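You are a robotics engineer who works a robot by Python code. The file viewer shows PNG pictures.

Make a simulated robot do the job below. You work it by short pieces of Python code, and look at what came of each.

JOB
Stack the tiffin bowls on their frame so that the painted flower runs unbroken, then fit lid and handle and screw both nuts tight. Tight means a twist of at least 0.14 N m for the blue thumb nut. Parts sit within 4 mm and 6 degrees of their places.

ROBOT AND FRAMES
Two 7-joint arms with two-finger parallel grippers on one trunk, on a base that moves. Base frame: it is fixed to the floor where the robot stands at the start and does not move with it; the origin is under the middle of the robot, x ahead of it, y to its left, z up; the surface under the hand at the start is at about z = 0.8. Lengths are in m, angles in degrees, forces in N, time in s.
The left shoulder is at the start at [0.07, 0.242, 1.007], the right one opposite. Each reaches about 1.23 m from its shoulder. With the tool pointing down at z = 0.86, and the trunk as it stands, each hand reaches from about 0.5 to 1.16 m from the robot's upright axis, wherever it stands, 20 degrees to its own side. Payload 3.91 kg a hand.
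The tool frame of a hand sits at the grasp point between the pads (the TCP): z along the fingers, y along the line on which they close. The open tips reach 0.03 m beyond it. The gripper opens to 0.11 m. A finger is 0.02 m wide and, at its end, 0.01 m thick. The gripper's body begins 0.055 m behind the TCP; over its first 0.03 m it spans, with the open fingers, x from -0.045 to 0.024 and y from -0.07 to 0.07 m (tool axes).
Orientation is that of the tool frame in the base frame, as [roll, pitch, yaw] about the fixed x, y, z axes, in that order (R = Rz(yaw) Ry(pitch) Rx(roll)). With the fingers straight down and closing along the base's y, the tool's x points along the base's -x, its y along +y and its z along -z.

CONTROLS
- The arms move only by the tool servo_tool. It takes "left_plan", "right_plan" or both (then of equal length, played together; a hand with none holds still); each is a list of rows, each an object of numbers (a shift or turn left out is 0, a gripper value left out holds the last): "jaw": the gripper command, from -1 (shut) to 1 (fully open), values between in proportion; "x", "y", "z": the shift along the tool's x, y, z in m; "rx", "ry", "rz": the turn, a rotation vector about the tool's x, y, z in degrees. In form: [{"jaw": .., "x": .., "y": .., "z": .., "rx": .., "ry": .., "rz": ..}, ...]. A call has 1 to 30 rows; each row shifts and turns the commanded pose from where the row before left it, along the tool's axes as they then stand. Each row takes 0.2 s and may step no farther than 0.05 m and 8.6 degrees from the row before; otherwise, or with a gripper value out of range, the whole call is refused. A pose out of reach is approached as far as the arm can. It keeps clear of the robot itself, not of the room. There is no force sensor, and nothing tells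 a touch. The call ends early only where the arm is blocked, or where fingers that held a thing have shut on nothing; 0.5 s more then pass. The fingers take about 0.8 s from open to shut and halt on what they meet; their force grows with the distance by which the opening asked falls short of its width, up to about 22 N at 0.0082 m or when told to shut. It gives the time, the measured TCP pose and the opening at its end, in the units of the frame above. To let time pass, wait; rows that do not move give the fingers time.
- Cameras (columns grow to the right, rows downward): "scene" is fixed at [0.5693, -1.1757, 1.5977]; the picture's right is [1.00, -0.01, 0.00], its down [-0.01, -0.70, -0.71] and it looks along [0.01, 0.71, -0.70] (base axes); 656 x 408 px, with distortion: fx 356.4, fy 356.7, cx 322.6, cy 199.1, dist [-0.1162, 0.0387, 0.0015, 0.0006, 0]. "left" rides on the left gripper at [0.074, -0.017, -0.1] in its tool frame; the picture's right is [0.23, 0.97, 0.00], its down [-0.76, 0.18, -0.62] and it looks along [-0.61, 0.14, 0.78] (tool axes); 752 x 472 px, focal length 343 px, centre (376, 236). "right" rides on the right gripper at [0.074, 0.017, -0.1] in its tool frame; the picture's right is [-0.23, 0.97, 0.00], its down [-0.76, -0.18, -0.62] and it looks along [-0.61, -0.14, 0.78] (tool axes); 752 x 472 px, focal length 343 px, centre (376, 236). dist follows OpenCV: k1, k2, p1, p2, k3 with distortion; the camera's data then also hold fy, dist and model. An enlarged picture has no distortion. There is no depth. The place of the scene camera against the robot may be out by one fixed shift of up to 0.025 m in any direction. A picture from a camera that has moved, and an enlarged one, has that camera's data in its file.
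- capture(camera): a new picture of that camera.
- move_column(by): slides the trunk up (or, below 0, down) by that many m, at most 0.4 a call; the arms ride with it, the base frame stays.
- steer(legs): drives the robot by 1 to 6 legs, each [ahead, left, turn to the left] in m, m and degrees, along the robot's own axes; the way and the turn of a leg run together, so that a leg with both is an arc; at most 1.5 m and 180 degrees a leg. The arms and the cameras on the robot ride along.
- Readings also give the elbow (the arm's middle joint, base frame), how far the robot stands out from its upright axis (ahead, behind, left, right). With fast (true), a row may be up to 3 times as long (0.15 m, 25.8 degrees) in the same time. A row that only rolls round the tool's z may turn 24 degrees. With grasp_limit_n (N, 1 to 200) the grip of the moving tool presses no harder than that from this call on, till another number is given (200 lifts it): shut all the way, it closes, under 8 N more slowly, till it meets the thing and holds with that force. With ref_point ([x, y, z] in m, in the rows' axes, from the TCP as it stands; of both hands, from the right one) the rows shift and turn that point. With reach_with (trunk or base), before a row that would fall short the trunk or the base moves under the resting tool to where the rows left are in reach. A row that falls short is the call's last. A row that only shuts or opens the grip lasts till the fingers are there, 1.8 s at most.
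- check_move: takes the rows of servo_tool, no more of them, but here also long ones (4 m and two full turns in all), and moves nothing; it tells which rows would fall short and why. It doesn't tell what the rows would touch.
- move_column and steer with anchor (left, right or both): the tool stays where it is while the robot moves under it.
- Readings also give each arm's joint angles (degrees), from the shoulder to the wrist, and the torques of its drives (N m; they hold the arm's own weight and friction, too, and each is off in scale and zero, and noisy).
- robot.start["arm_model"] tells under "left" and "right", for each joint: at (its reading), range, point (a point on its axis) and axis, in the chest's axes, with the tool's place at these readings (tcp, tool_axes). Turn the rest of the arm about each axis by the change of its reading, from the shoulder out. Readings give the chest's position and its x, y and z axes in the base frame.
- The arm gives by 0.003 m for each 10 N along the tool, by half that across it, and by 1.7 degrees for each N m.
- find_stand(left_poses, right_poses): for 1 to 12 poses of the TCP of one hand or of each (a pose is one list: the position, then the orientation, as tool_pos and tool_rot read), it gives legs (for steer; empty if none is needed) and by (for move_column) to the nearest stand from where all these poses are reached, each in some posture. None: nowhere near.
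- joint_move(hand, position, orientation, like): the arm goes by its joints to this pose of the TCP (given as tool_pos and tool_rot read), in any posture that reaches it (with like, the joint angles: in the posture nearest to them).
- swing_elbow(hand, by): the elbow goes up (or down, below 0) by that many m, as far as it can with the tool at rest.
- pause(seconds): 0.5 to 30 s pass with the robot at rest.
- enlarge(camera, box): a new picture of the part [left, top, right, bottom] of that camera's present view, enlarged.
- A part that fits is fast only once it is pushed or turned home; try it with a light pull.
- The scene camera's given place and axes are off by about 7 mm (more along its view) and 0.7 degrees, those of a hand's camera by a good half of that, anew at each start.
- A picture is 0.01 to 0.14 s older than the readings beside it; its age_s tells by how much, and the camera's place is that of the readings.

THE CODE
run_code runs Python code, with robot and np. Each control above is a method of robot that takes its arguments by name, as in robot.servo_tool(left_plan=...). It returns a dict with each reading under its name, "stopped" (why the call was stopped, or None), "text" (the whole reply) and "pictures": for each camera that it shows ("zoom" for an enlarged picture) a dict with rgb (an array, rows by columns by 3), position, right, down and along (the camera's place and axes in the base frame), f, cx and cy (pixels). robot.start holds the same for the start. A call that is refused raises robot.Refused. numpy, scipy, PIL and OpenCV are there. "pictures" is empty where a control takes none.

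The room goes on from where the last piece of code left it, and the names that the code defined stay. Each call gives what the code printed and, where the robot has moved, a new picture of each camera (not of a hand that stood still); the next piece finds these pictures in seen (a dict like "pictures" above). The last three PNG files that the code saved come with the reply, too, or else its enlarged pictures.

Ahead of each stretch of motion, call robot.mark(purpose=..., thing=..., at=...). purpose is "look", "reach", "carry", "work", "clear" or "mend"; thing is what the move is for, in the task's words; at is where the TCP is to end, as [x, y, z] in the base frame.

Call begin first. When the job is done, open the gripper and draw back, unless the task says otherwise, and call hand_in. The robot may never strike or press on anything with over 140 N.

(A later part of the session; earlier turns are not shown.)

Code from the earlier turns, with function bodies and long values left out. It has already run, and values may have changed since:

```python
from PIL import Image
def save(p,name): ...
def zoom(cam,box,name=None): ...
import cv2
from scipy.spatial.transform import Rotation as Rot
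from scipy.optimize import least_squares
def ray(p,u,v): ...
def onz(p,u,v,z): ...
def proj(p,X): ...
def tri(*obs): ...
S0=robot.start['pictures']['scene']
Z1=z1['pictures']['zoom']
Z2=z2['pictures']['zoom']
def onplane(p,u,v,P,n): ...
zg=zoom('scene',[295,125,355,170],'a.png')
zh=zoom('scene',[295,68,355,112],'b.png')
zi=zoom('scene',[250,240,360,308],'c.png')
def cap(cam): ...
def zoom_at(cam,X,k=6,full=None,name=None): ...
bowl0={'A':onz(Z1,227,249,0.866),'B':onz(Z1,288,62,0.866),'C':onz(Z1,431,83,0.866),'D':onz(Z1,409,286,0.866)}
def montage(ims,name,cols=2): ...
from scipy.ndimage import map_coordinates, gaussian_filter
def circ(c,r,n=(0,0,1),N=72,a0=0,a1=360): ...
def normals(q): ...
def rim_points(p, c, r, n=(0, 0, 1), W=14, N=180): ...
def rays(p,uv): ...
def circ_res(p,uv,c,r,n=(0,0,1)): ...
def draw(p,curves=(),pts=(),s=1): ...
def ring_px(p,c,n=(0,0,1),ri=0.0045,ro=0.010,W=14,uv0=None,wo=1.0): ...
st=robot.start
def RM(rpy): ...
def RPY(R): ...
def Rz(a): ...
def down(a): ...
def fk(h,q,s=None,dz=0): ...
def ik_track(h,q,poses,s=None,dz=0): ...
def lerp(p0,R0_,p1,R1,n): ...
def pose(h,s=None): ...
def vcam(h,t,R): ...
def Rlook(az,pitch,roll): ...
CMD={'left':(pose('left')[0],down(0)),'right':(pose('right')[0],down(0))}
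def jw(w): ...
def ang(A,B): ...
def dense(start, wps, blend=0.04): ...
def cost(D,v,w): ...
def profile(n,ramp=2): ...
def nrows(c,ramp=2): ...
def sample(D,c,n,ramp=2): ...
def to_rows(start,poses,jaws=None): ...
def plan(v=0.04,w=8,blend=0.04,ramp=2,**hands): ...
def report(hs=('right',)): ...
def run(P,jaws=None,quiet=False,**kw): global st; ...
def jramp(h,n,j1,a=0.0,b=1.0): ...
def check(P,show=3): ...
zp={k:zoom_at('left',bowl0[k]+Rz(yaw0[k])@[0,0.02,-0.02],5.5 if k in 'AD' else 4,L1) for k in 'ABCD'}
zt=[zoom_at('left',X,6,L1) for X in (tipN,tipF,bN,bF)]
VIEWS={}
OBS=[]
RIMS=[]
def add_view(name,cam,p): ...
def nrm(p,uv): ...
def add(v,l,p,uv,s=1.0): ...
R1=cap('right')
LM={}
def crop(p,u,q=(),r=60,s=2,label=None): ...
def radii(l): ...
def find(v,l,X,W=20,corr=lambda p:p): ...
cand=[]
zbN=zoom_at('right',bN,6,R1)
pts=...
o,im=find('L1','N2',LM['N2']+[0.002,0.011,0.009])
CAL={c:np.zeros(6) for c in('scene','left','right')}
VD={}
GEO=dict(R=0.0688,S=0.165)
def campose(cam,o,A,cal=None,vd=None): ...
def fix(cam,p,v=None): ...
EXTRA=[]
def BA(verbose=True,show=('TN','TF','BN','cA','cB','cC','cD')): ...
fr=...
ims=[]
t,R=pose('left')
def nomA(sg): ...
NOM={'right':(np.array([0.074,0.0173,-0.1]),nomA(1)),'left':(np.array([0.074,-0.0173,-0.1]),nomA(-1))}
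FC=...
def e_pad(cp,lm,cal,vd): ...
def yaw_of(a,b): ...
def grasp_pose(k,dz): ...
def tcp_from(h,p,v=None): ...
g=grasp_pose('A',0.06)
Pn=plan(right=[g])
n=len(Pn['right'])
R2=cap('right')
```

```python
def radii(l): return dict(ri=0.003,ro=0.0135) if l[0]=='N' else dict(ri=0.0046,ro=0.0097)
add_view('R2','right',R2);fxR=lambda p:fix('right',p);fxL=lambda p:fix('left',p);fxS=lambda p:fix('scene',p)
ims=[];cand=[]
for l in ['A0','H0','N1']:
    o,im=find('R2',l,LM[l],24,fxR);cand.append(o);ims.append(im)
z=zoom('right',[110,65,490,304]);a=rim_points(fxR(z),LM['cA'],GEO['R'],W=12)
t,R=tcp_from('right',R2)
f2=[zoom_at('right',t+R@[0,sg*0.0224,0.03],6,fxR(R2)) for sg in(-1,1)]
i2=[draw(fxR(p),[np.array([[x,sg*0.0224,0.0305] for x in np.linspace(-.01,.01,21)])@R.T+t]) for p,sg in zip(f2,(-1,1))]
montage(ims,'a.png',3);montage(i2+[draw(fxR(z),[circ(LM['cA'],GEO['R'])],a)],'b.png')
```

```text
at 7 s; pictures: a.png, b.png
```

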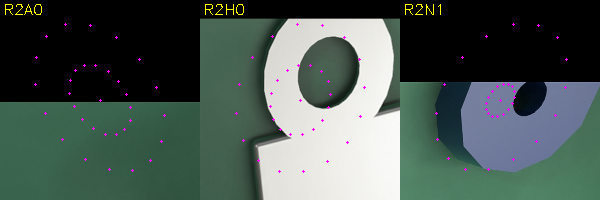

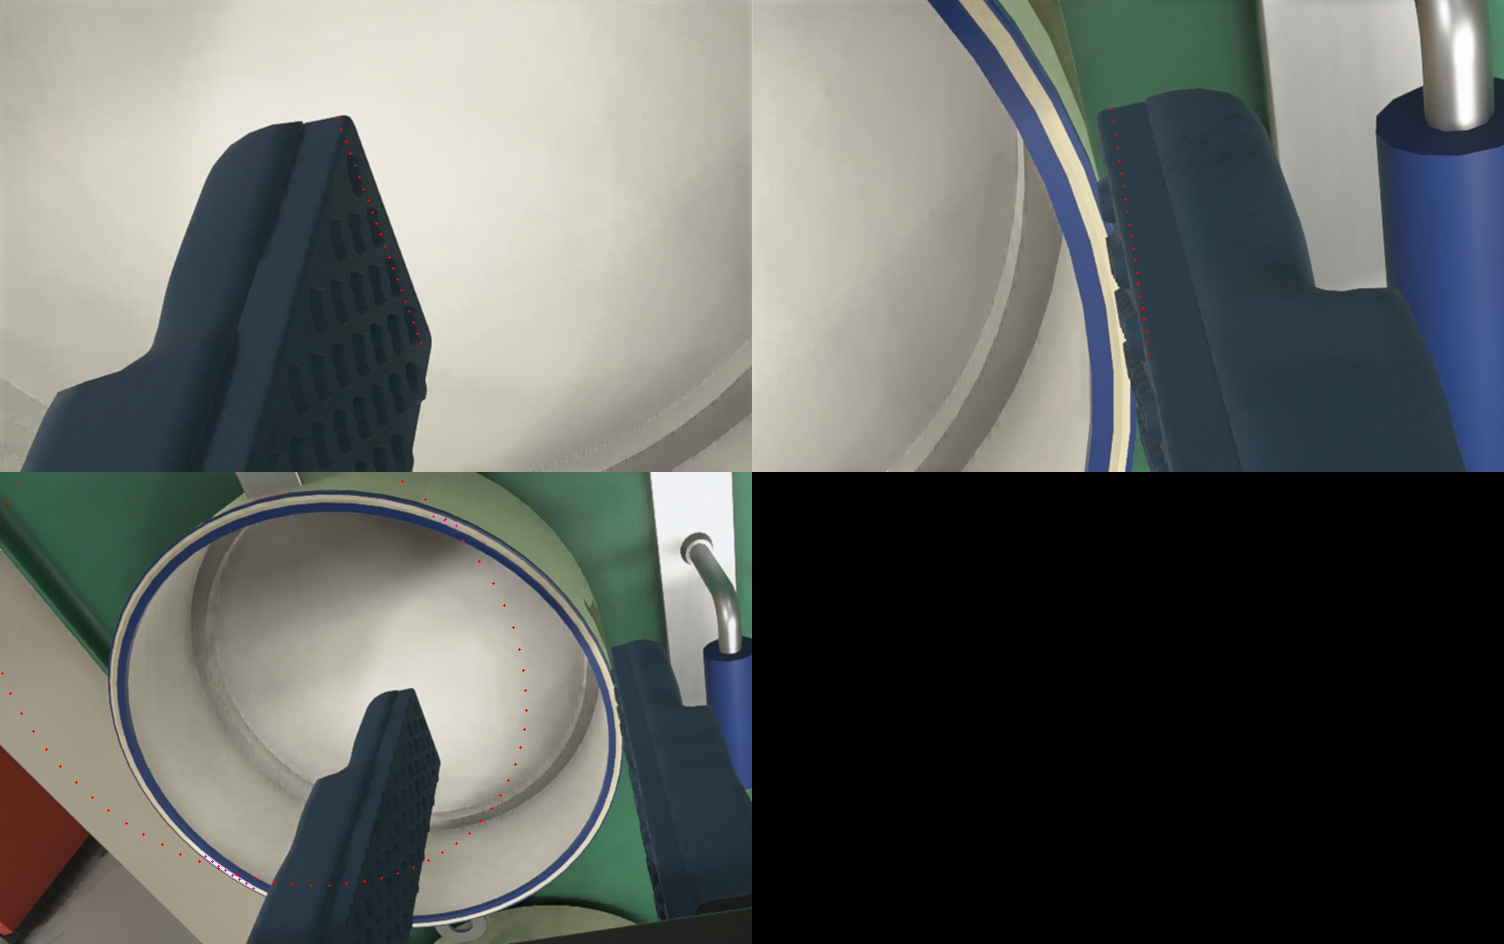

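```python
Z1b=zoom('scene',[220,180,440,390]);Z2b=zoom('scene',[270,60,380,180])
montage([Z1,Z1b,cv2.absdiff(Z1['rgb'],Z1b['rgb']),cv2.absdiff(Z2['rgb'],Z2b['rgb'])],'a.png')
L2=cap('left');save(L2,'b.png')
zA=zoom_at('scene',LM['cA']+[0.03,0,-0.015],5,fxS(S0));save(zA,'c.png')
```

```text
at 7 s; pictures: a.png, b.png, c.png
```

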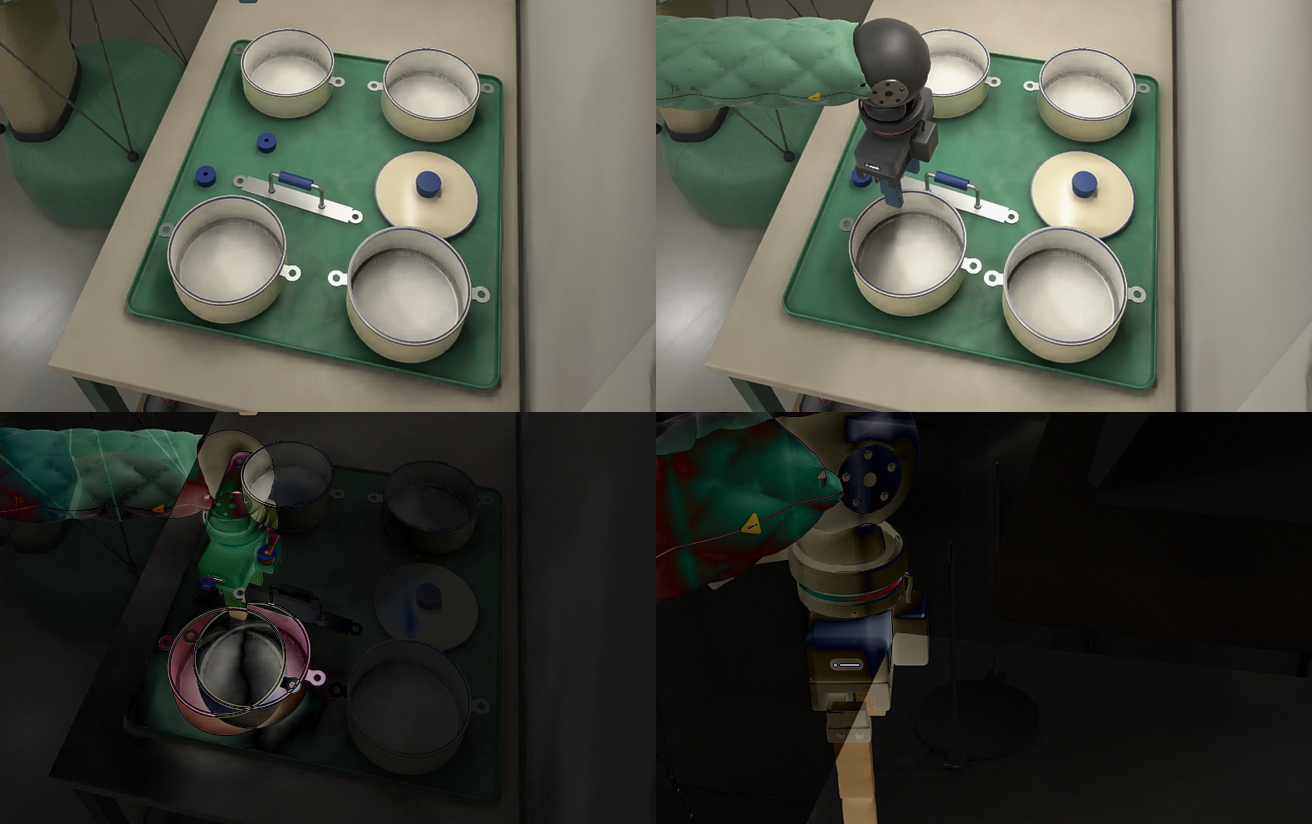

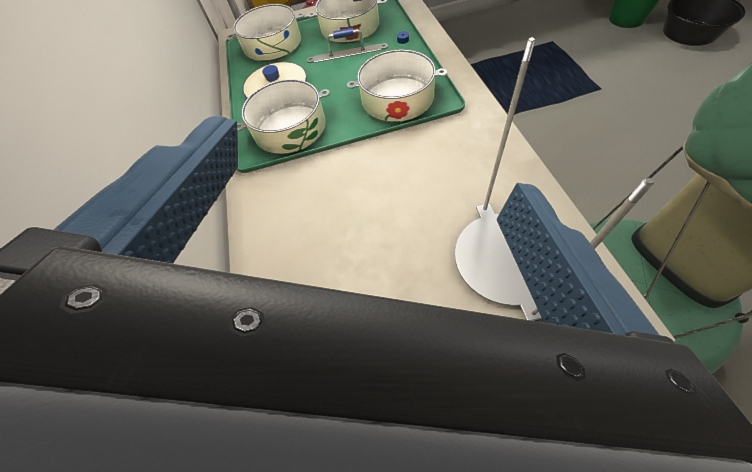

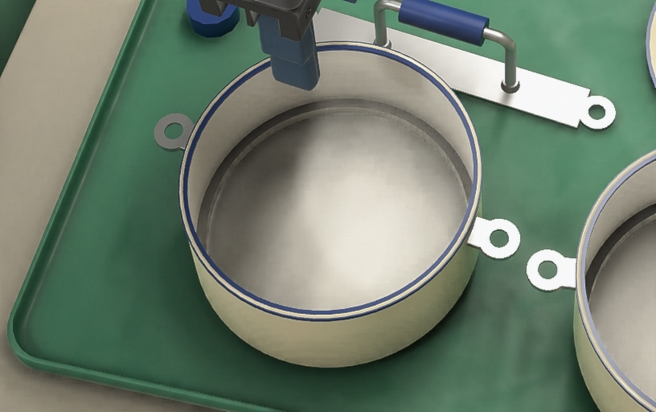

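```python
def ring_px(p,c,n=(0,0,1),ri=0.0046,ro=0.0097,W=14,uv0=None,wo=1.0):
    im=p['rgb'].astype(np.float32);c0=proj(p,c)[0]
    qs=[proj(p,circ(c,r,n,48)) for r in (ri,ro)];q=np.vstack(qs);nn=np.vstack([normals(x) for x in qs]);w=np.r_[np.ones(48),wo*np.ones(48)]
    d0=np.zeros(2) if uv0 is None else np.array(uv0)-c0;size=np.abs(q-c0).max()
    s1=max(1.0,size/35)
    for sg,WW,stp in((s1,W,s1),(max(1,s1/1.5),2*s1,s1/3),(max(1,s1/1.5),s1/2,s1/12)):
        g=cv2.GaussianBlur(im,(0,0),sg);gy,gx=np.gradient(g,axis=(0,1));a=np.arange(-WW,WW+1e-6,stp)
        D=np.stack(np.meshgrid(a,a),-1).reshape(-1,2)+d0;co=(q[None]+D[:,None]).reshape(-1,2)[:,::-1].T;e=0
        for k in range(3): e=e+(map_coordinates(gx[...,k],co,order=1).reshape(len(D),-1)*nn[:,0]+map_coordinates(gy[...,k],co,order=1).reshape(len(D),-1)*nn[:,1])**2
        d0=D[(w*e**0.25).mean(1).argmax()]
    return c0+d0,q+d0
zl=LM['A1'][2]
for l,uv in(('E0',(174,131)),('E1',(499,238))):
    u,_=ring_px(fxS(zA),onz(fxS(zA),*uv,zl),W=3);add('S',l,zA,u);LM[l]=onz(fxS(zA),*u,zl)
LM['cE']=np.r_[((LM['E0']+LM['E1'])/2)[:2],LM['cA'][2]];print(LM['cE']-LM['cA'])
RIMS.append(('S','E',nrm(zA,rim_points(fxS(zA),LM['cE'],GEO['R'],W=8)[::5])))
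ims=[];cand=[]
for l in ['E0','H0','N1']:
    o,im=find('R2',l,LM[l],70,fxR);cand.append(o);ims.append(im);print(l,o[3]-proj(fxR(o[2]),LM[l])[0])
a=rim_points(fxR(z),LM['cE'],GEO['R'],W=25)
montage(ims,'a.png',3);montage([draw(fxR(z),[circ(LM['cE'],GEO['R'])],a)],'b.png',1)
```

```text
[0.0291 0.0083 0.    ]
E0 [ 27.3415 -34.9571]
H0 [ 52.0175 -32.9314]
N1 [ 69.7916 -25.2667]
at 7 s; pictures: a.png, b.png
```

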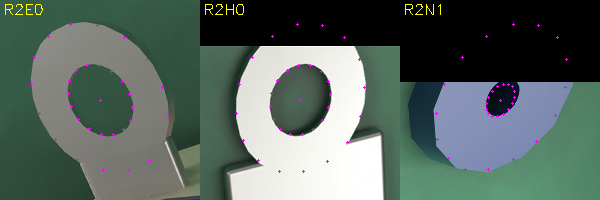

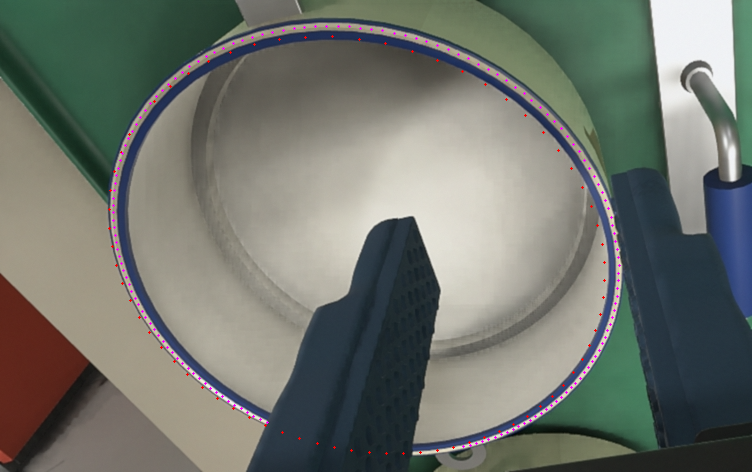

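```python
for o in cand: add(*o,2.0 if o[1]=='N1' else 1.0)
RIMS.append(('R2','E',nrm(z,a[::3])))
FC=[f+(0.11,) for f in FC]+[('right',f2[0],(1,-1),(349,113),0.04),('right',f2[0],(-1,-1),(432,340),0.04),('right',f2[1],(1,1),(346,112),0.04)]
LM['pad']=np.array([0.01,0.001,0.03])
def e_pad(cp,lm,cal,vd):
    r=[(lm['pad']-[0.01,0.001,0.03])/[0.0005,0.001,0.001]]
    for h,p,(sx,sy),uv,w in FC:
        o,A=campose(h,*NOM[h],cal);X=A.T@((lm['pad']+[0,w/2,0])*[sx,sy,1]-o);r.append((X[:2]/X[2]-nrm(p,uv))/0.002)
    return np.concatenate(r)
def e_E(cp,lm,cal,vd):
    return np.r_[(lm['cE'][2]-lm['cA'][2])/2e-4,(lm['E0'][2]-lm['A1'][2])/2e-4,(lm['E1'][2]-lm['A1'][2])/2e-4,((lm['E0']+lm['E1'])/2-lm['cE'])[:2]/1e-4]
EXTRA[:]=[e_pad,e_E];BA(show=('pad','TN','TF','BN','cE','E0','E1','H0','H1','N1','N2'));print(yaw_of('E0','E1'))
```

```text
cost 27.999213820120048 rms 0.3661677952802448 {'R': np.float64(0.0691782941527383), 'S': np.float64(0.16580562899542842)} []
scene [10.3  0.2  0.1] [-0.02 -0.56 -0.15] sd [1.2 1.1 1.5] [0.04 0.06 0.05]
left [-1.6  2.3 10.4] [-0.15  0.05 -0.03] sd [0.3 0.5 0.9] [0.06 0.07 0.07]
right [0.9 0.9 4.3] [ 0.41  0.19 -0.49] sd [0.2 0.5 0.8] [0.07 0.07 0.07]
R1 [-0.4  1.9  0.4] [ 0.05  0.03 -0.03]
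L1 [ 0.1 -0.4  0.1] [-0.01  0.    0.01]
R2 [ 0.3 -0.6 -0.5] [-0.03 -0.    0.05]
pad [0.0098 0.0009 0.0308] [0.1 0.3 0.8]
TN [ 0.5564 -0.1775  1.0609] [0.5 0.7 0.7]
TF [ 0.6017 -0.018   1.0609] [0.6 0.8 0.7]
BN [ 0.5564 -0.1775  0.8071] [0.5 0.7 0.8]
cE [ 0.5035 -0.7716  0.8613] [0.6 0.7 0.7]
E0 [ 0.4253 -0.7438  0.8503] [0.6 0.7 0.7]
E1 [ 0.5816 -0.7995  0.8503] [0.7 0.7 0.7]
H0 [ 0.4763 -0.6526  0.8063] [0.5 0.6 0.7]
H1 [ 0.6323 -0.7088  0.8063] [0.6 0.6 0.7]
N1 [ 0.5103 -0.5916  0.8162] [0.5 0.6 0.7]
N2 [ 0.4291 -0.6477  0.8162] [0.6 0.7 0.7]
{'A': -19.96, 'B': -23.95, 'C': -1.97, 'D': -7.0, 'H': -19.81, 'T': 74.15}
-19.61363570692181
at 7 s; pictures: none, as the robot has not moved
```

```python
def e_tcp(cp,lm,cal,vd):
    r=[]
    for v in vd:
        V=VIEWS[v];h=V['cam'];R=V['A']@NOM[h][1].T;t=V['o']-R@NOM[h][0]
        r+=[(t+vd[v][:3]-V['tcp'][0])/0.0005,(vd[v][3:]-Rot.from_matrix(V['tcp'][1]@R.T).as_rotvec())/0.001]
    return np.concatenate(r)
EXTRA.append(e_tcp);BA(show=('pad','TN','TF','cE'))
nH=Rz(yaw_of('H0','H1'))@[0,1,0];print('grip',onplane(fxS(zi),378,209,LM['H0'],nH))
def sync(h,p,v=None,rot=True):
    t,R=tcp_from(h,p,v);print('sync',((t-CMD[h][0])*1e3).round(1),np.degrees(Rot.from_matrix(R@CMD[h][1].T).as_rotvec()).round(2));CMD[h]=(t,R if rot else CMD[h][1])
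sync('right',R2,'R2',rot=False)
gE=grasp_pose('E',-0.005)
Pn=plan(v=0.025,blend=0.015,right=[grasp_pose('E',0.05),gE]);n=len(Pn['right']);print(n,[p[0] for p in Pn['right']])
robot.mark(purpose='reach',thing='tiffin bowl with the painted pot',at=gE[0].tolist())
run(Pn,{'right':[jw(0.018)]*n})
R3=cap('right');print(tcp_from('right',R3)[0]-CMD['right'][0])
Image.fromarray(draw(fxR(R3),[circ(LM['cE'],GEO['R']),circ(LM['E0'],0.0046,N=16)],s=2)).save('a.png')
```

```text
cost 33.64240660817933 rms 0.3778299436579086 {'R': np.float64(0.06920513140271269), 'S': np.float64(0.16586850110012788)} []
scene [ 9.8 -0.3 -0.1] [-0.02 -0.55 -0.15] sd [1.1 1.  1.2] [0.04 0.06 0.05]
left [-1.6  2.6 10. ] [-0.11  0.03 -0.05] sd [0.2 0.4 0.8] [0.05 0.06 0.06]
right [1.  1.1 3.8] [ 0.41  0.15 -0.52] sd [0.2 0.4 0.7] [0.06 0.06 0.06]
R1 [-0.8  2.3  0.2] [ 0.09  0.01 -0.03]
L1 [-0.3 -0.1  0.4] [ 0.04 -0.01 -0.03]
R2 [-0.1 -0.1 -0.7] [-0.04 -0.    0.02]
pad [0.0098 0.001  0.0304] [0.1 0.2 0.7]
TN [ 0.556  -0.1768  1.0612] [0.4 0.6 0.6]
TF [ 0.6013 -0.0173  1.0612] [0.5 0.7 0.6]
cE [ 0.503  -0.7712  0.8615] [0.5 0.4 0.6]
{'A': -19.97, 'B': -23.96, 'C': -1.98, 'D': -7.01, 'H': -19.82, 'T': 74.14}
grip [ 0.5538 -0.6802  0.8486]
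sync [-0.6  0.7  2.4] [ 0.18 -0.16 -0.1 ]
6 [array([ 0.5028, -0.7148,  0.9213]), array([ 0.5152, -0.7102,  0.916 ]), array([ 0.5261, -0.706 ,  0.8993]), array([ 0.5262, -0.706 ,  0.8779]), array([ 0.5262, -0.706 ,  0.8637]), array([ 0.5262, -0.706 ,  0.8565])]
right pos [ 0.5254 -0.7048  0.8539] err mm [-0.8  1.2 -2.6] rot err [ 0.35  0.09 -0.06] w 0.0181 
   q [28.5, 107.2, -36.1, 112.0, 101.8, -78.1, 31.2] tau [18.43, 37.15, 21.24, -3.48, -0.22, 0.36, -0.37] elbow [0.0298, -0.7652, 1.1457]
t 8.1 stopped None chest [0.0084, -0.003, 1.006]
[ 0.0022  0.0005 -0.0028]
at 8 s; pictures: scene, right, a.png
```

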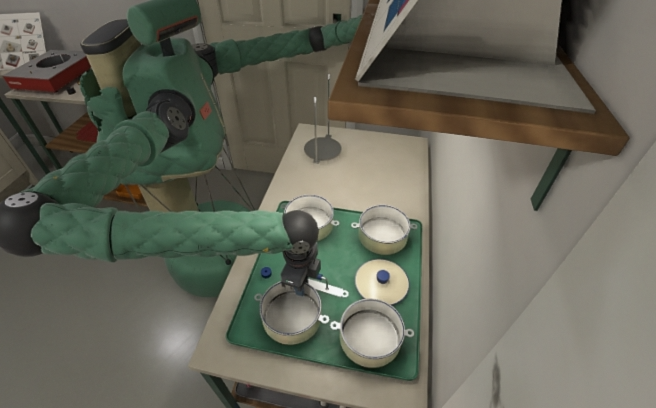

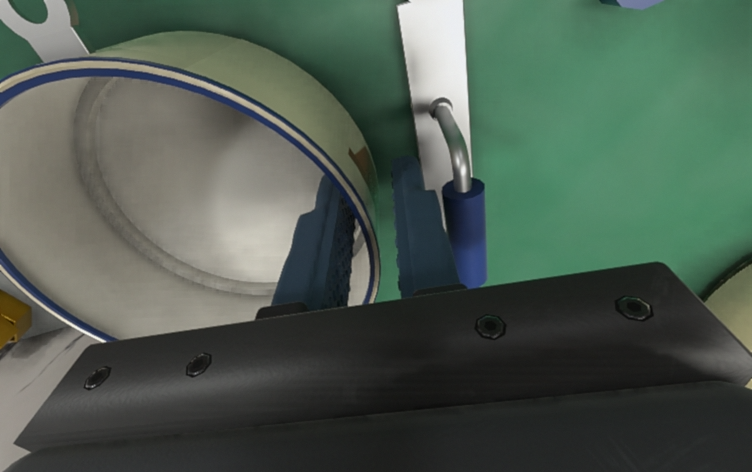

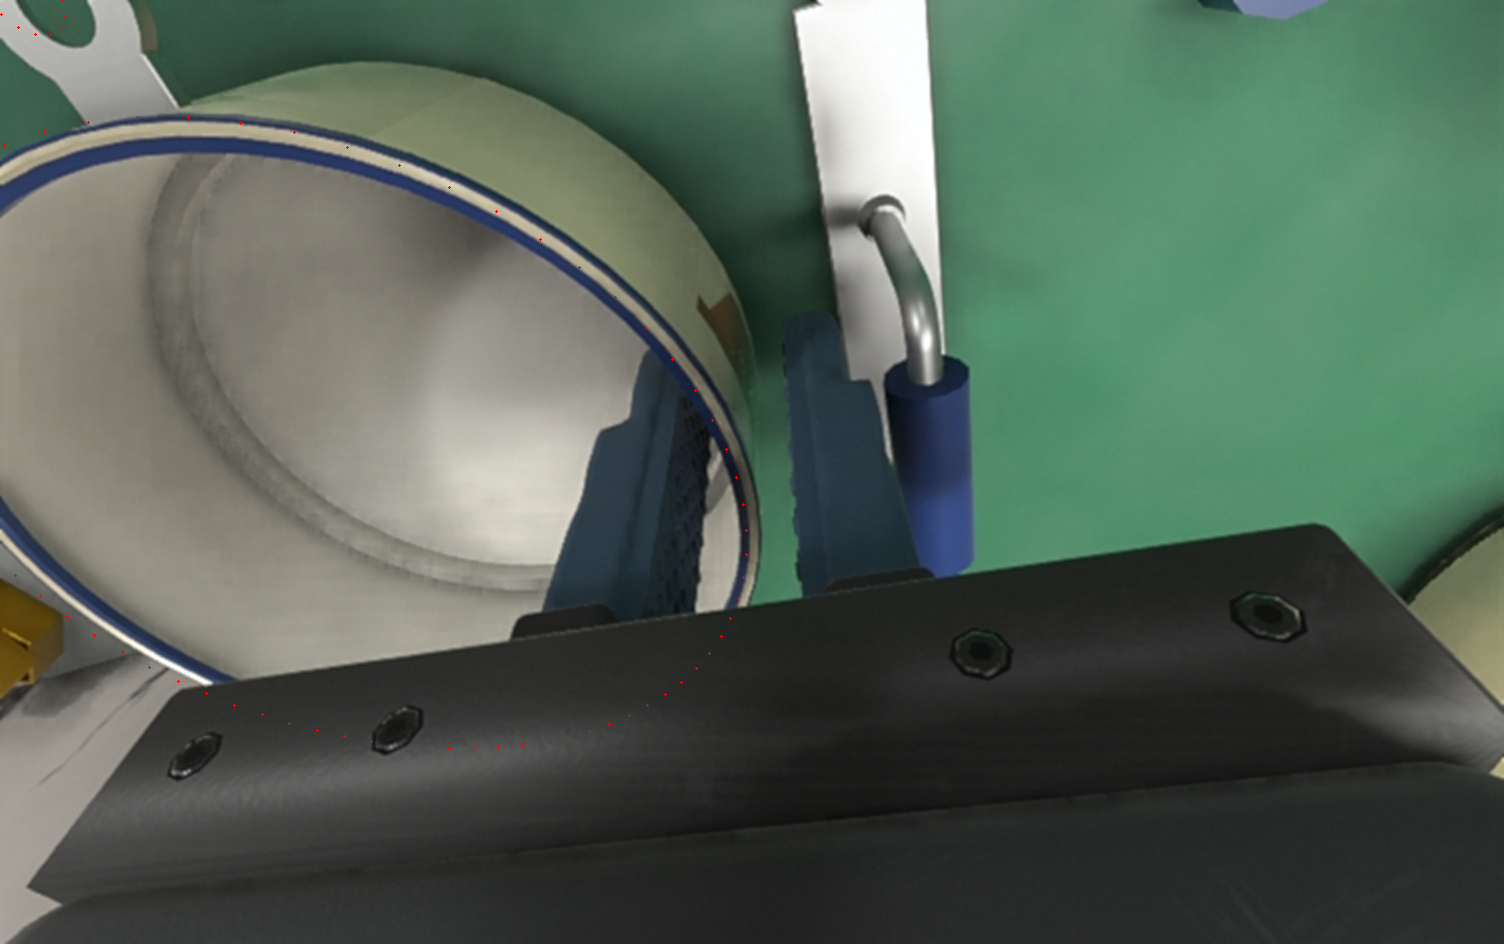

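```python
def toolcam(h,p):
    o,A=campose(h,*NOM[h]);return {**p,'position':o,'right':A[:,0],'down':A[:,1],'along':A[:,2]}
def fit_rim(p,c,n=(0,0,1),Ws=(20,10,8),free=True):
    c=np.array(c,float);n=np.array(n,float);n=n/n[2]
    for W in Ws:
        a=rim_points(p,c,GEO['R'],n,W=W,N=240)
        F=lambda x:np.r_[circ_res(p,a,x[:3],GEO['R'],[x[3],x[4],1]),(x[3:]-n[:2])*(0 if free else 10)]
        f=least_squares(F,np.r_[c,n[:2]],loss='cauchy',f_scale=0.0005 if W>15 else 0.00015,x_scale=0.001);c=f.x[:3];n=np.r_[f.x[3:],1]
    return c,n/np.linalg.norm(n),a,np.median(abs(f.fun))
pt=toolcam('right',R3)
for free in(True,False):
    c,n,a,e=fit_rim(pt,[0,-0.069,-0.007],free=free);print(c,np.degrees(n[:2]),len(a),e)
    print('tcp true',LM['cE']-tcp_from('right',R3)[1]@c,CMD['right'][0])
print(np.degrees(Rot.from_matrix(tcp_from('right',R3)[1]@CMD['right'][1].T).as_rotvec()))
Image.fromarray(draw(pt,[circ(c,GEO['R'],n)],a,s=2)).save('a.png')
```

```text
[ 0.0001 -0.0693 -0.006 ] [-0.1774 -0.2185] 112 2.9359118142779916e-05
tcp true [ 0.5263 -0.7059  0.8559] [ 0.5262 -0.706   0.8565]
[ 0.0002 -0.0692 -0.0064] [-0.0001 -0.0002] 111 9.70690166105237e-05
tcp true [ 0.5264 -0.7061  0.8555] [ 0.5262 -0.706   0.8565]
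[0.3259 0.0484 0.0462]
at 8 s; pictures: a.png
```

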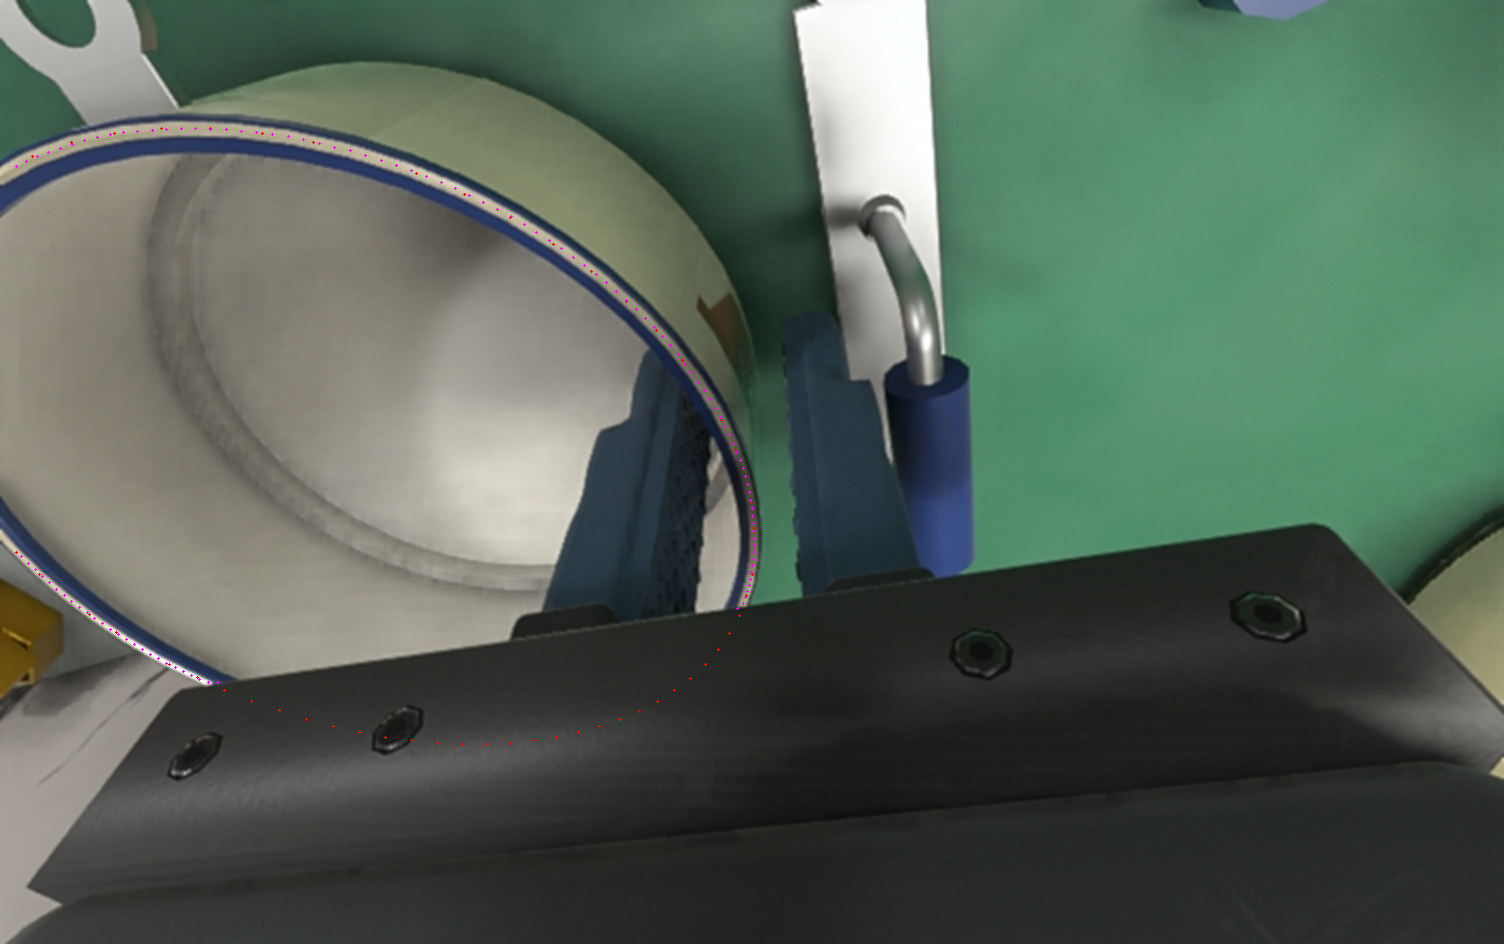

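```python
def grip(h,j,**kw):
    return run({h:[CMD[h]]},{h:[j]},**kw)
grip('right',-1)
R4=cap('right');c,n,a,e=fit_rim(toolcam('right',R4),[0,-0.069,-0.007]);print(c,np.degrees(n[:2]),len(a),e)
yT=yaw_of('TN','TF');cT=(LM['TN']+LM['TF'])/2
def over(z): return (np.r_[(cT+Rz(yT)@[0,0.0692,0])[:2],z],down(yT))
def segdist(a,b,c,d):
    s=np.linspace(0,1,40)[:,None];A=a+(b-a)*s;B=c+(d-c)*s
    return np.linalg.norm(A[:,None]-B[None],axis=2).min()
for dz in(0,0.1,0.2,0.27):
    p0,R0_=CMD['right'];s0=(p0+[0,0,dz],R0_)
    D=dense(s0,[(np.r_[p0[:2],max(1.0,s0[0][2]+.001)],R0_),(np.array([0.51,-0.3,1.13]),down(50)),over(1.13),over(0.857)])[::4]
    Q=ik_track('right',st['right_joint angles'],D,dz=dz);pts=fk('right',Q[-1],dz=dz)[2]
    print(dz,Q[-12].round(0),Q[-1].round(0),pts[3].round(2),pts[4].round(2),pts[5].round(2),segdist(pts[4],pts[5],LM['TN'],LM['BN']),fk('right',Q[-12],dz=dz)[2][3].round(2))
```

```text
right pos [ 0.5256 -0.7051  0.8539] err mm [-0.6  0.9 -2.6] rot err [-0.09  0.03 -0.06] w 0.0044 
   q [28.3, 107.2, -35.9, 112.1, 101.4, -78.2, 31.4] tau [18.66, 36.81, 22.25, -2.86, -0.22, 0.05, -0.32] elbow [0.0332, -0.7647, 1.1435]
t 8.6 stopped None chest [0.0083, -0.003, 1.006]
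[ 0.0004 -0.0678 -0.007 ] [-0.0993  0.1793] 89 2.669289046108858e-05
0 [-24. 147.  53. 124. 139. -72.  -9.] [-47. 147.  51. 134. 110. -58.  10.] [ 0.43 -0.51  1.31] [ 0.48 -0.37  1.24] [ 0.51 -0.09  1.06] 0.06846967683886047 [ 0.29 -0.51  1.43]
0.1 [  86.   36.  -60.  130.  106. -113.   22.] [  68.   40.  -73.  134.   79. -103.   16.] [ 0.48 -0.57  0.95] [ 0.51 -0.41  0.98] [ 0.51 -0.08  1.06] 0.043832420432601146 [ 0.52 -0.54  1.09]
0.2 [  73.   36.  -59.  134.   94. -114.   21.] [  56.   40.  -73.  132.   66. -102.   11.] [ 0.44 -0.57  0.97] [ 0.48 -0.41  0.99] [ 0.51 -0.08  1.06] 0.05226979957094009 [ 0.51 -0.54  1.09]
0.27 [  64.   37.  -59.  135.   85. -114.   18.] [  48.   40.  -73.  129.   58. -100.    7.] [ 0.4  -0.56  1.  ] [ 0.46 -0.41  1.  ] [ 0.51 -0.08  1.06] 0.058747437532500134 [ 0.49 -0.54  1.1 ]
at 9 s; pictures: scene, right
```

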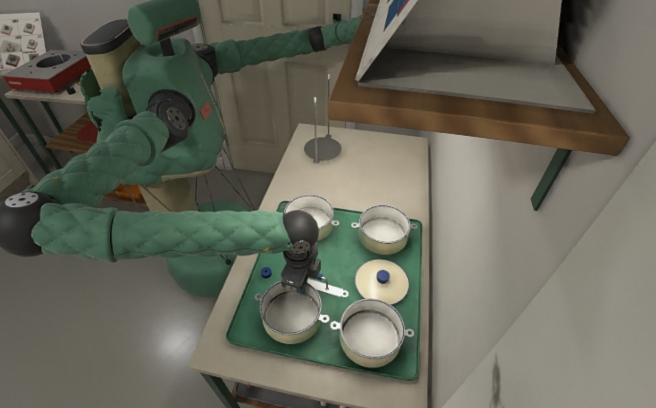

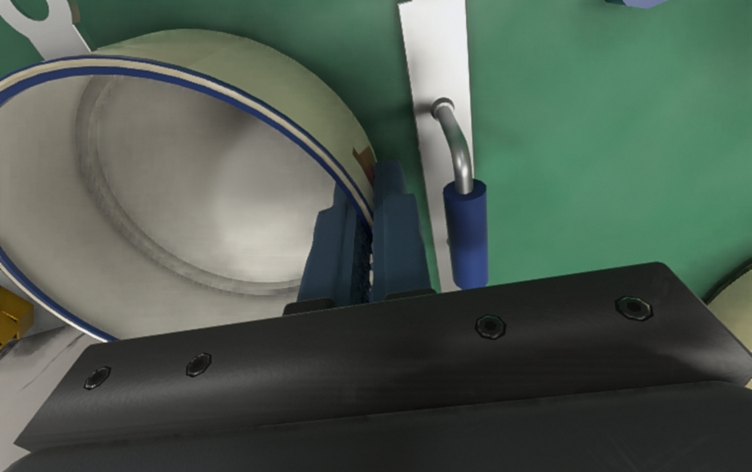

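```python
def over(z,r=0.0678): return (np.r_[(cT+Rz(yT)@[0,r,0])[:2],z],down(yT))
p0,R0_=CMD['right']
Pn=plan(v=0.04,w=7,blend=0.06,right=[(np.r_[p0[:2],0.97],R0_),(np.array([0.51,-0.30,1.128]),down(48)),over(1.128)])
print(len(Pn['right']));txt=robot.check_move(right_plan=to_rows(CMD['right'],Pn['right']))['text'];print(txt)
if txt.startswith('every'):
    robot.mark(purpose='carry',thing='tiffin bowl with the painted pot',at=over(0.86)[0].tolist())
    run(Pn)
    R5=cap('right');c,n,a,e=fit_rim(toolcam('right',R5),[0,-0.068,-0.007]);print(c,np.degrees(n[:2]),len(a),e)
    L3=cap('left');save(L3,'a.png')
```

```text
21
every row is in reach
right pos [ 0.5113 -0.0777  1.1249] err mm [-2.1  0.8 -3.1] rot err [0.04 0.51 0.16] w 0.0044 
   q [-35.0, 142.0, 68.6, 123.5, 133.5, -81.9, -0.2] tau [42.38, 7.82, 16.15, -10.91, -0.46, 0.26, -0.41] elbow [0.3379, -0.5463, 1.368]
t 13.3 stopped None chest [0.009, -0.001, 1.0063]
[ 0.0005 -0.0706 -0.0041] [-0.7687 -0.9257] 100 0.00011531347311263818
at 13 s; pictures: scene, right, a.png
```

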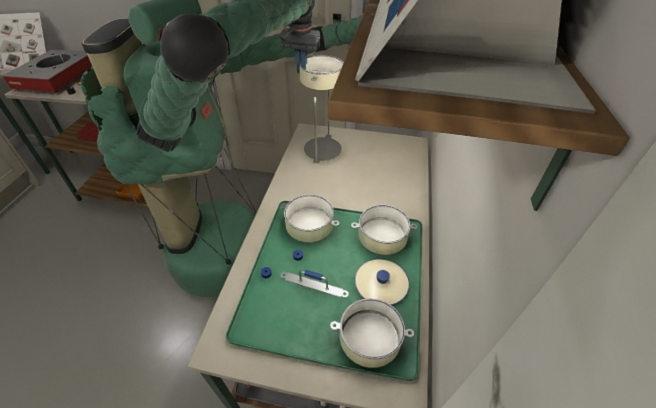

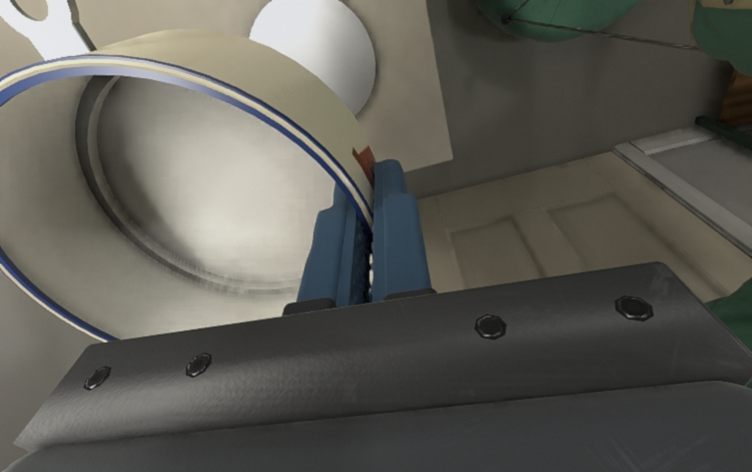

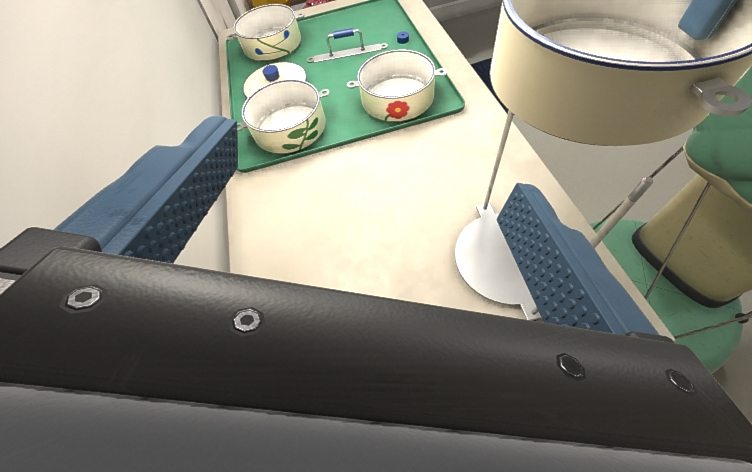

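```python
def radii(l):
    return dict(ri=0.003,ro=0.0135) if l[0]=='N' else dict(ri=0.0018,ro=0.00181) if l[0]=='T' else dict(ri=0.0046,ro=0.0097)
def withpose(o,A): return lambda p:{**p,'position':o,'right':A[:,0],'down':A[:,1],'along':A[:,2]}
LP=campose('left',VIEWS['L1']['o'],VIEWS['L1']['A'],None,VD['L1'])
def locate(cam,guess,ls,W=25,sp=0.0015,sr=0.004):
    fx=withpose(*guess);full=fx(cap(cam));ob=[];ims=[]
    for l in ls:
        z=fx(zoom_at(cam,LM[l],6,full));u,q=ring_px(z,LM[l],W=W,**radii(l));ob.append((l,nrm(z,u)));r=max(30,np.abs(q-u).max()*1.3);ims.append(crop(z,u,q[::3],r,100/r,cam+l))
    def ps(x): return guess[0]+x[:3],Rot.from_rotvec(x[3:]).as_matrix()@guess[1]
    def F(x):
        o,A=ps(x);r=[]
        for l,n in ob: X=A.T@(LM[l]-o);r.append((X[:2]/X[2]-n)/0.0004)
        return np.concatenate(r+[x[:3]/sp,x[3:]/sr])
    f=least_squares(F,np.zeros(6),x_scale=0.001,loss='soft_l1',f_scale=2);print(cam,'cam shift',(f.x[:3]*1e3).round(1),np.degrees(f.x[3:]).round(2),'res',abs(f.fun[:-6]).reshape(-1,2).max(1).round(1))
    return ps(f.x),ims
S_=fxS(S0);HL=GEO['S']/2;DL=LM['cA'][2]-LM['A1'][2]
def lugs(c,R): return c+R@[-HL,0,-DL],c+R@[HL,0,-DL]
def bowl_pose(c,R,W=40,nearL=False):
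    fx=withpose(*LP);full=fx(cap('left'));ims=[]
    zs=fxS(zoom_at('scene',c,6,S_));zl=fx(zoom_at('left',c,2,full));ln,lf=lugs(c,R);zf=fx(zoom_at('left',lf,5,full));zn=fx(zoom_at('left',ln,6,full)) if nearL else None
    for it in range(3):
        ln,lf=lugs(c,R);n=R[:,2];ob=[];ims=[]
        for p,i,w in [(zs,0,W/4),(zf,1,W)]+([(zn,0,W)] if nearL and it else []):
            u,q=ring_px(p,(ln,lf)[i],n,W=w if it==0 else w/4);ob.append((p,i,u));r=max(30,np.abs(q-u).max()*1.5);ims.append(crop(p,u,q[::3],r,180/r))
        rp=[(p,rim_points(p,c,GEO['R'],n,W=w if it==0 else w/2)) for p,w in((zs,10),(zl,16))]
        def ps(x): return c+x[:3],Rot.from_rotvec(x[3:]).as_matrix()@R
        def F(x):
            c1,R1_=ps(x);L=lugs(c1,R1_)
            return np.concatenate([(proj(p,L[i])[0]-u)/0.7 for p,i,u in ob]+[circ_res(p,a,c1,GEO['R'],R1_[:,2])/0.0012 for p,a in rp if len(a)]+[x[:3]/0.005,x[3:]/0.02])
        f=least_squares(F,np.zeros(6),x_scale=0.001,loss='soft_l1',f_scale=0.5);c,R=ps(f.x)
    ln,lf=lugs(c,R);print('bowl',c,'rot vs frame',np.degrees(Rot.from_matrix(R@Rz(yT).T).as_rotvec()).round(2),'res',f.fun[:2*len(ob)].round(1),[len(a) for p,a in rp])
    print('near lug-tip mm',((ln-LM['TN'])*1e3).round(1),'far',((lf-LM['TF'])*1e3).round(1))
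    return c,R,[draw(p,[circ(c,GEO['R'],R[:,2])],a[::3]) for p,a in rp]+ims
LP,ims=locate('left',LP,['B0','B1','C0','H0','H1','TF'])
montage(ims,'a.png',6)
cb,Rb,ims=bowl_pose(np.r_[cT[:2],1.134],Rz(yT));montage(ims,'b.png')
```

```text
left cam shift [0.4 0.7 0.3] [-0.03  0.01 -0.06] res [0.3 0.1 0.2 0.3 0.1 0.1]
bowl [ 0.5774 -0.0958  1.1317] rot vs frame [ 0.14  0.63 -0.02] res [-0.3 -0.4 -0.  -0.3] [145, 59]
near lug-tip mm [-1.4  1.3 59.5] far [-1.4  1.3 59.4]
at 13 s; pictures: a.png, b.png
```

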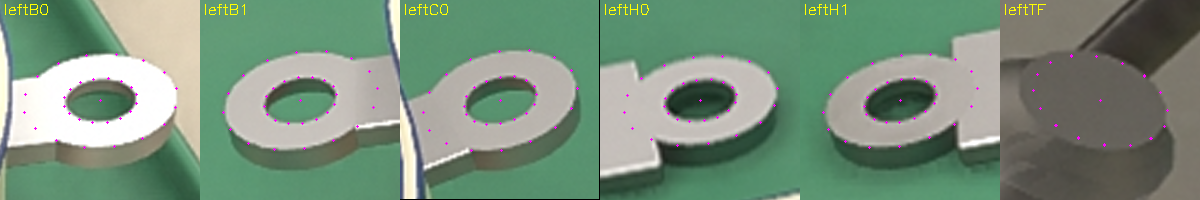

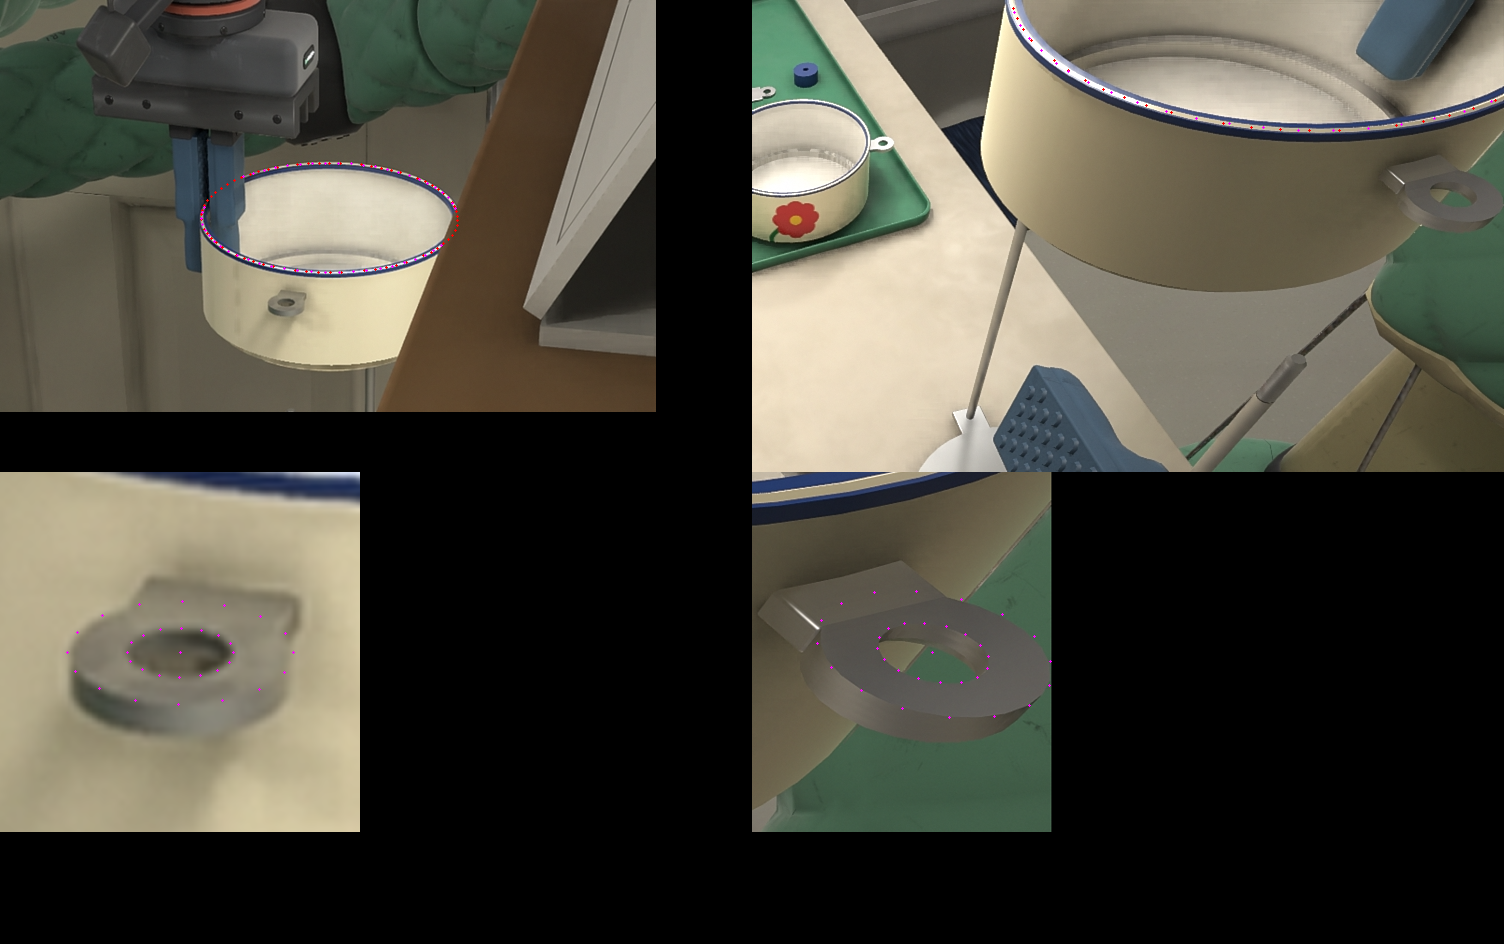

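```python
def carry_to(h,c,R,c1,R1):
    dR=R1@R.T;p,Rt=CMD[h];return (np.array(c1)+dR@(p-c),dR@Rt)
def at_frame(zrim): return np.r_[cT[:2],zrim]
ZH=cT[2]+DL+0.008
tgt=carry_to('right',cb,Rb,at_frame(ZH),Rz(yT))
run(plan(v=0.02,right=[tgt]))
LP,ims=locate('left',LP,['B0','B1','C0','H0','H1'])
cb,Rb,ims=bowl_pose(at_frame(ZH),Rz(yT),nearL=True);montage(ims[:2],'a.png');montage(ims[2:],'b.png',3)
```

```text
right pos [ 0.5142 -0.0789  1.074 ] err mm [-0.5  0.9 -1.8] rot err [0.06 0.34 0.04] w 0.0044 
   q [-37.2, 141.9, 66.4, 127.2, 128.8, -77.7, 1.9] tau [43.61, 9.21, 16.33, -11.11, -0.4, 0.31, -0.35] elbow [0.3514, -0.5496, 1.3534]
t 15.2 stopped None chest [0.0094, -0.0004, 1.0063]
left cam shift [-0.1  0.2  0.4] [0.01 0.   0.01] res [0.1 0.1 0.1 0.1 0. ]
bowl [ 0.578  -0.0983  1.0831] rot vs frame [-0.08 -0.3   0.09] res [-0.3 -0.1 -0.6 -1.8 -1.8 -0.5] [116, 156]
near lug-tip mm [-0.5 -1.3 10.8] far [-0.8 -1.3 10.9]
at 15 s; pictures: scene, right, a.png, b.png
```

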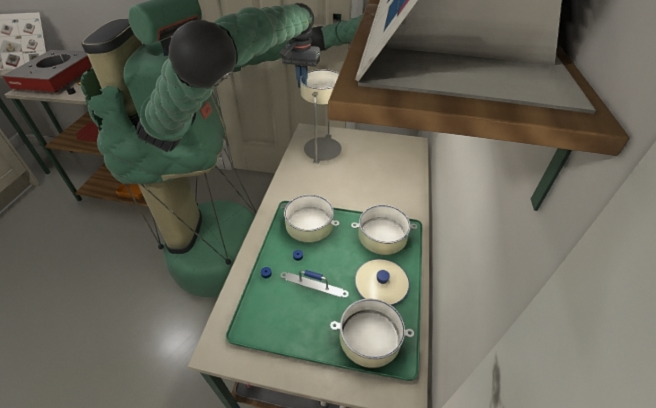

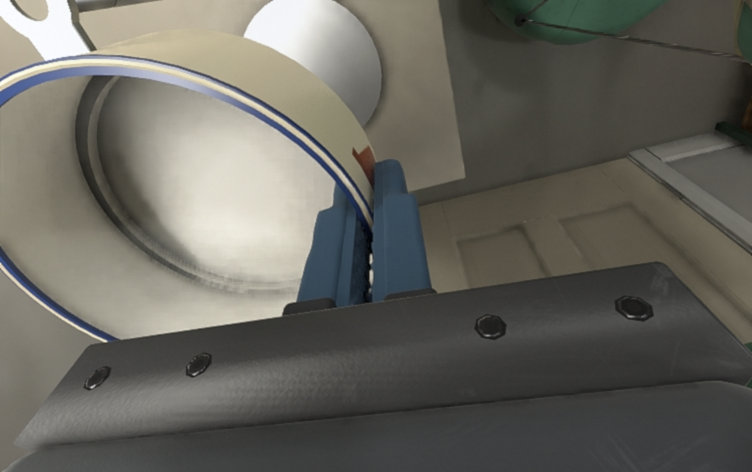

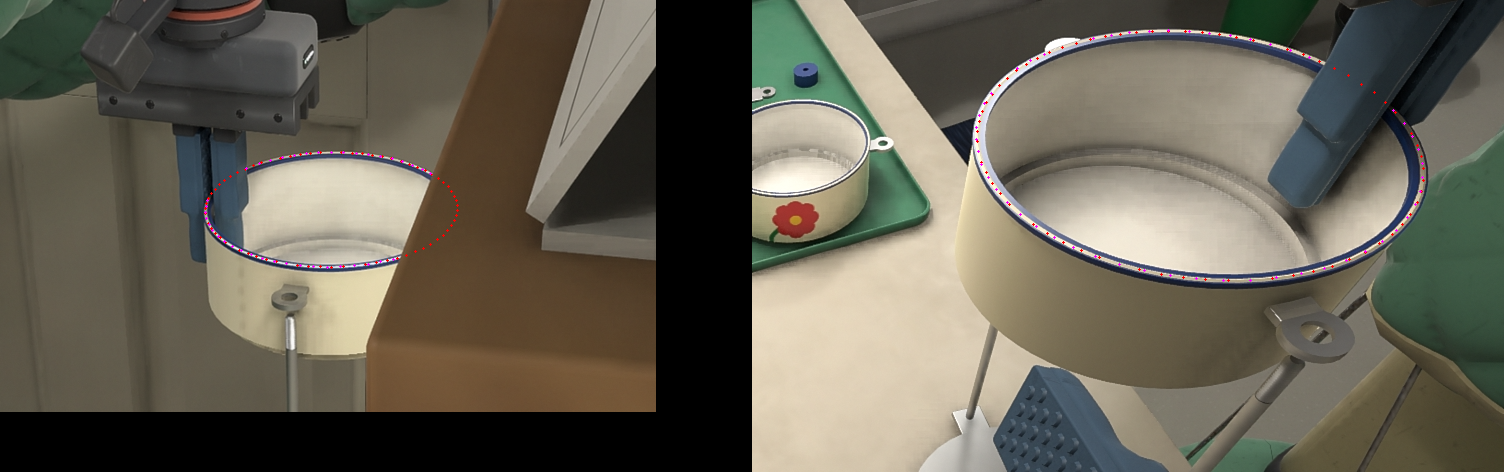

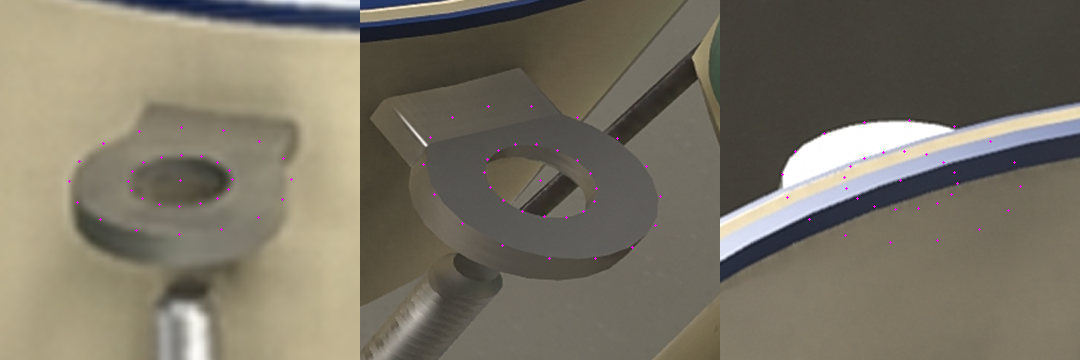

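```python
Z0=cT[2]+DL   # rim height at which the lug tops are level with the tips
w1=carry_to('right',cb,Rb,at_frame(Z0+0.006),Rz(yT));w2=carry_to('right',cb,Rb,at_frame(Z0-0.006),Rz(yT))
run(plan(v=0.005,blend=0.002,ramp=1,right=[w1,w2]))
LP,ims=locate('left',LP,['B0','B1','C0','H0','H1'])
cb,Rb,ims=bowl_pose(at_frame(Z0-0.006),Rz(yT),nearL=True);montage(ims[:2],'a.png');montage(ims[2:],'b.png',3)
```

```text
right pos [ 0.515  -0.0762  1.0589] err mm [-0.4  2.2 -0.4] rot err [-0.12  0.07  0.13] w 0.0044 
   q [-38.0, 142.4, 65.4, 128.0, 127.5, -76.0, 2.5] tau [44.43, 7.87, 15.99, -10.2, -0.33, 0.33, -0.35] elbow [0.3588, -0.5446, 1.3528]
t 16.6 stopped None chest [0.0095, -0.0004, 1.0063]
left cam shift [-0.1 -0.   0.2] [ 0.   -0.02 -0.  ] res [0.1 0.1 0.1 0.2 0.1]
bowl [ 0.5796 -0.0962  1.0659] rot vs frame [-0.11 -0.32  0.14] res [-0.5 -0.1 -0.6 -2.1 -4.1 -0.4] [105, 155]
near lug-tip mm [ 1.2  0.8 -6.3] far [ 0.8  0.9 -6.3]
at 17 s; pictures: scene, right, a.png, b.png
```

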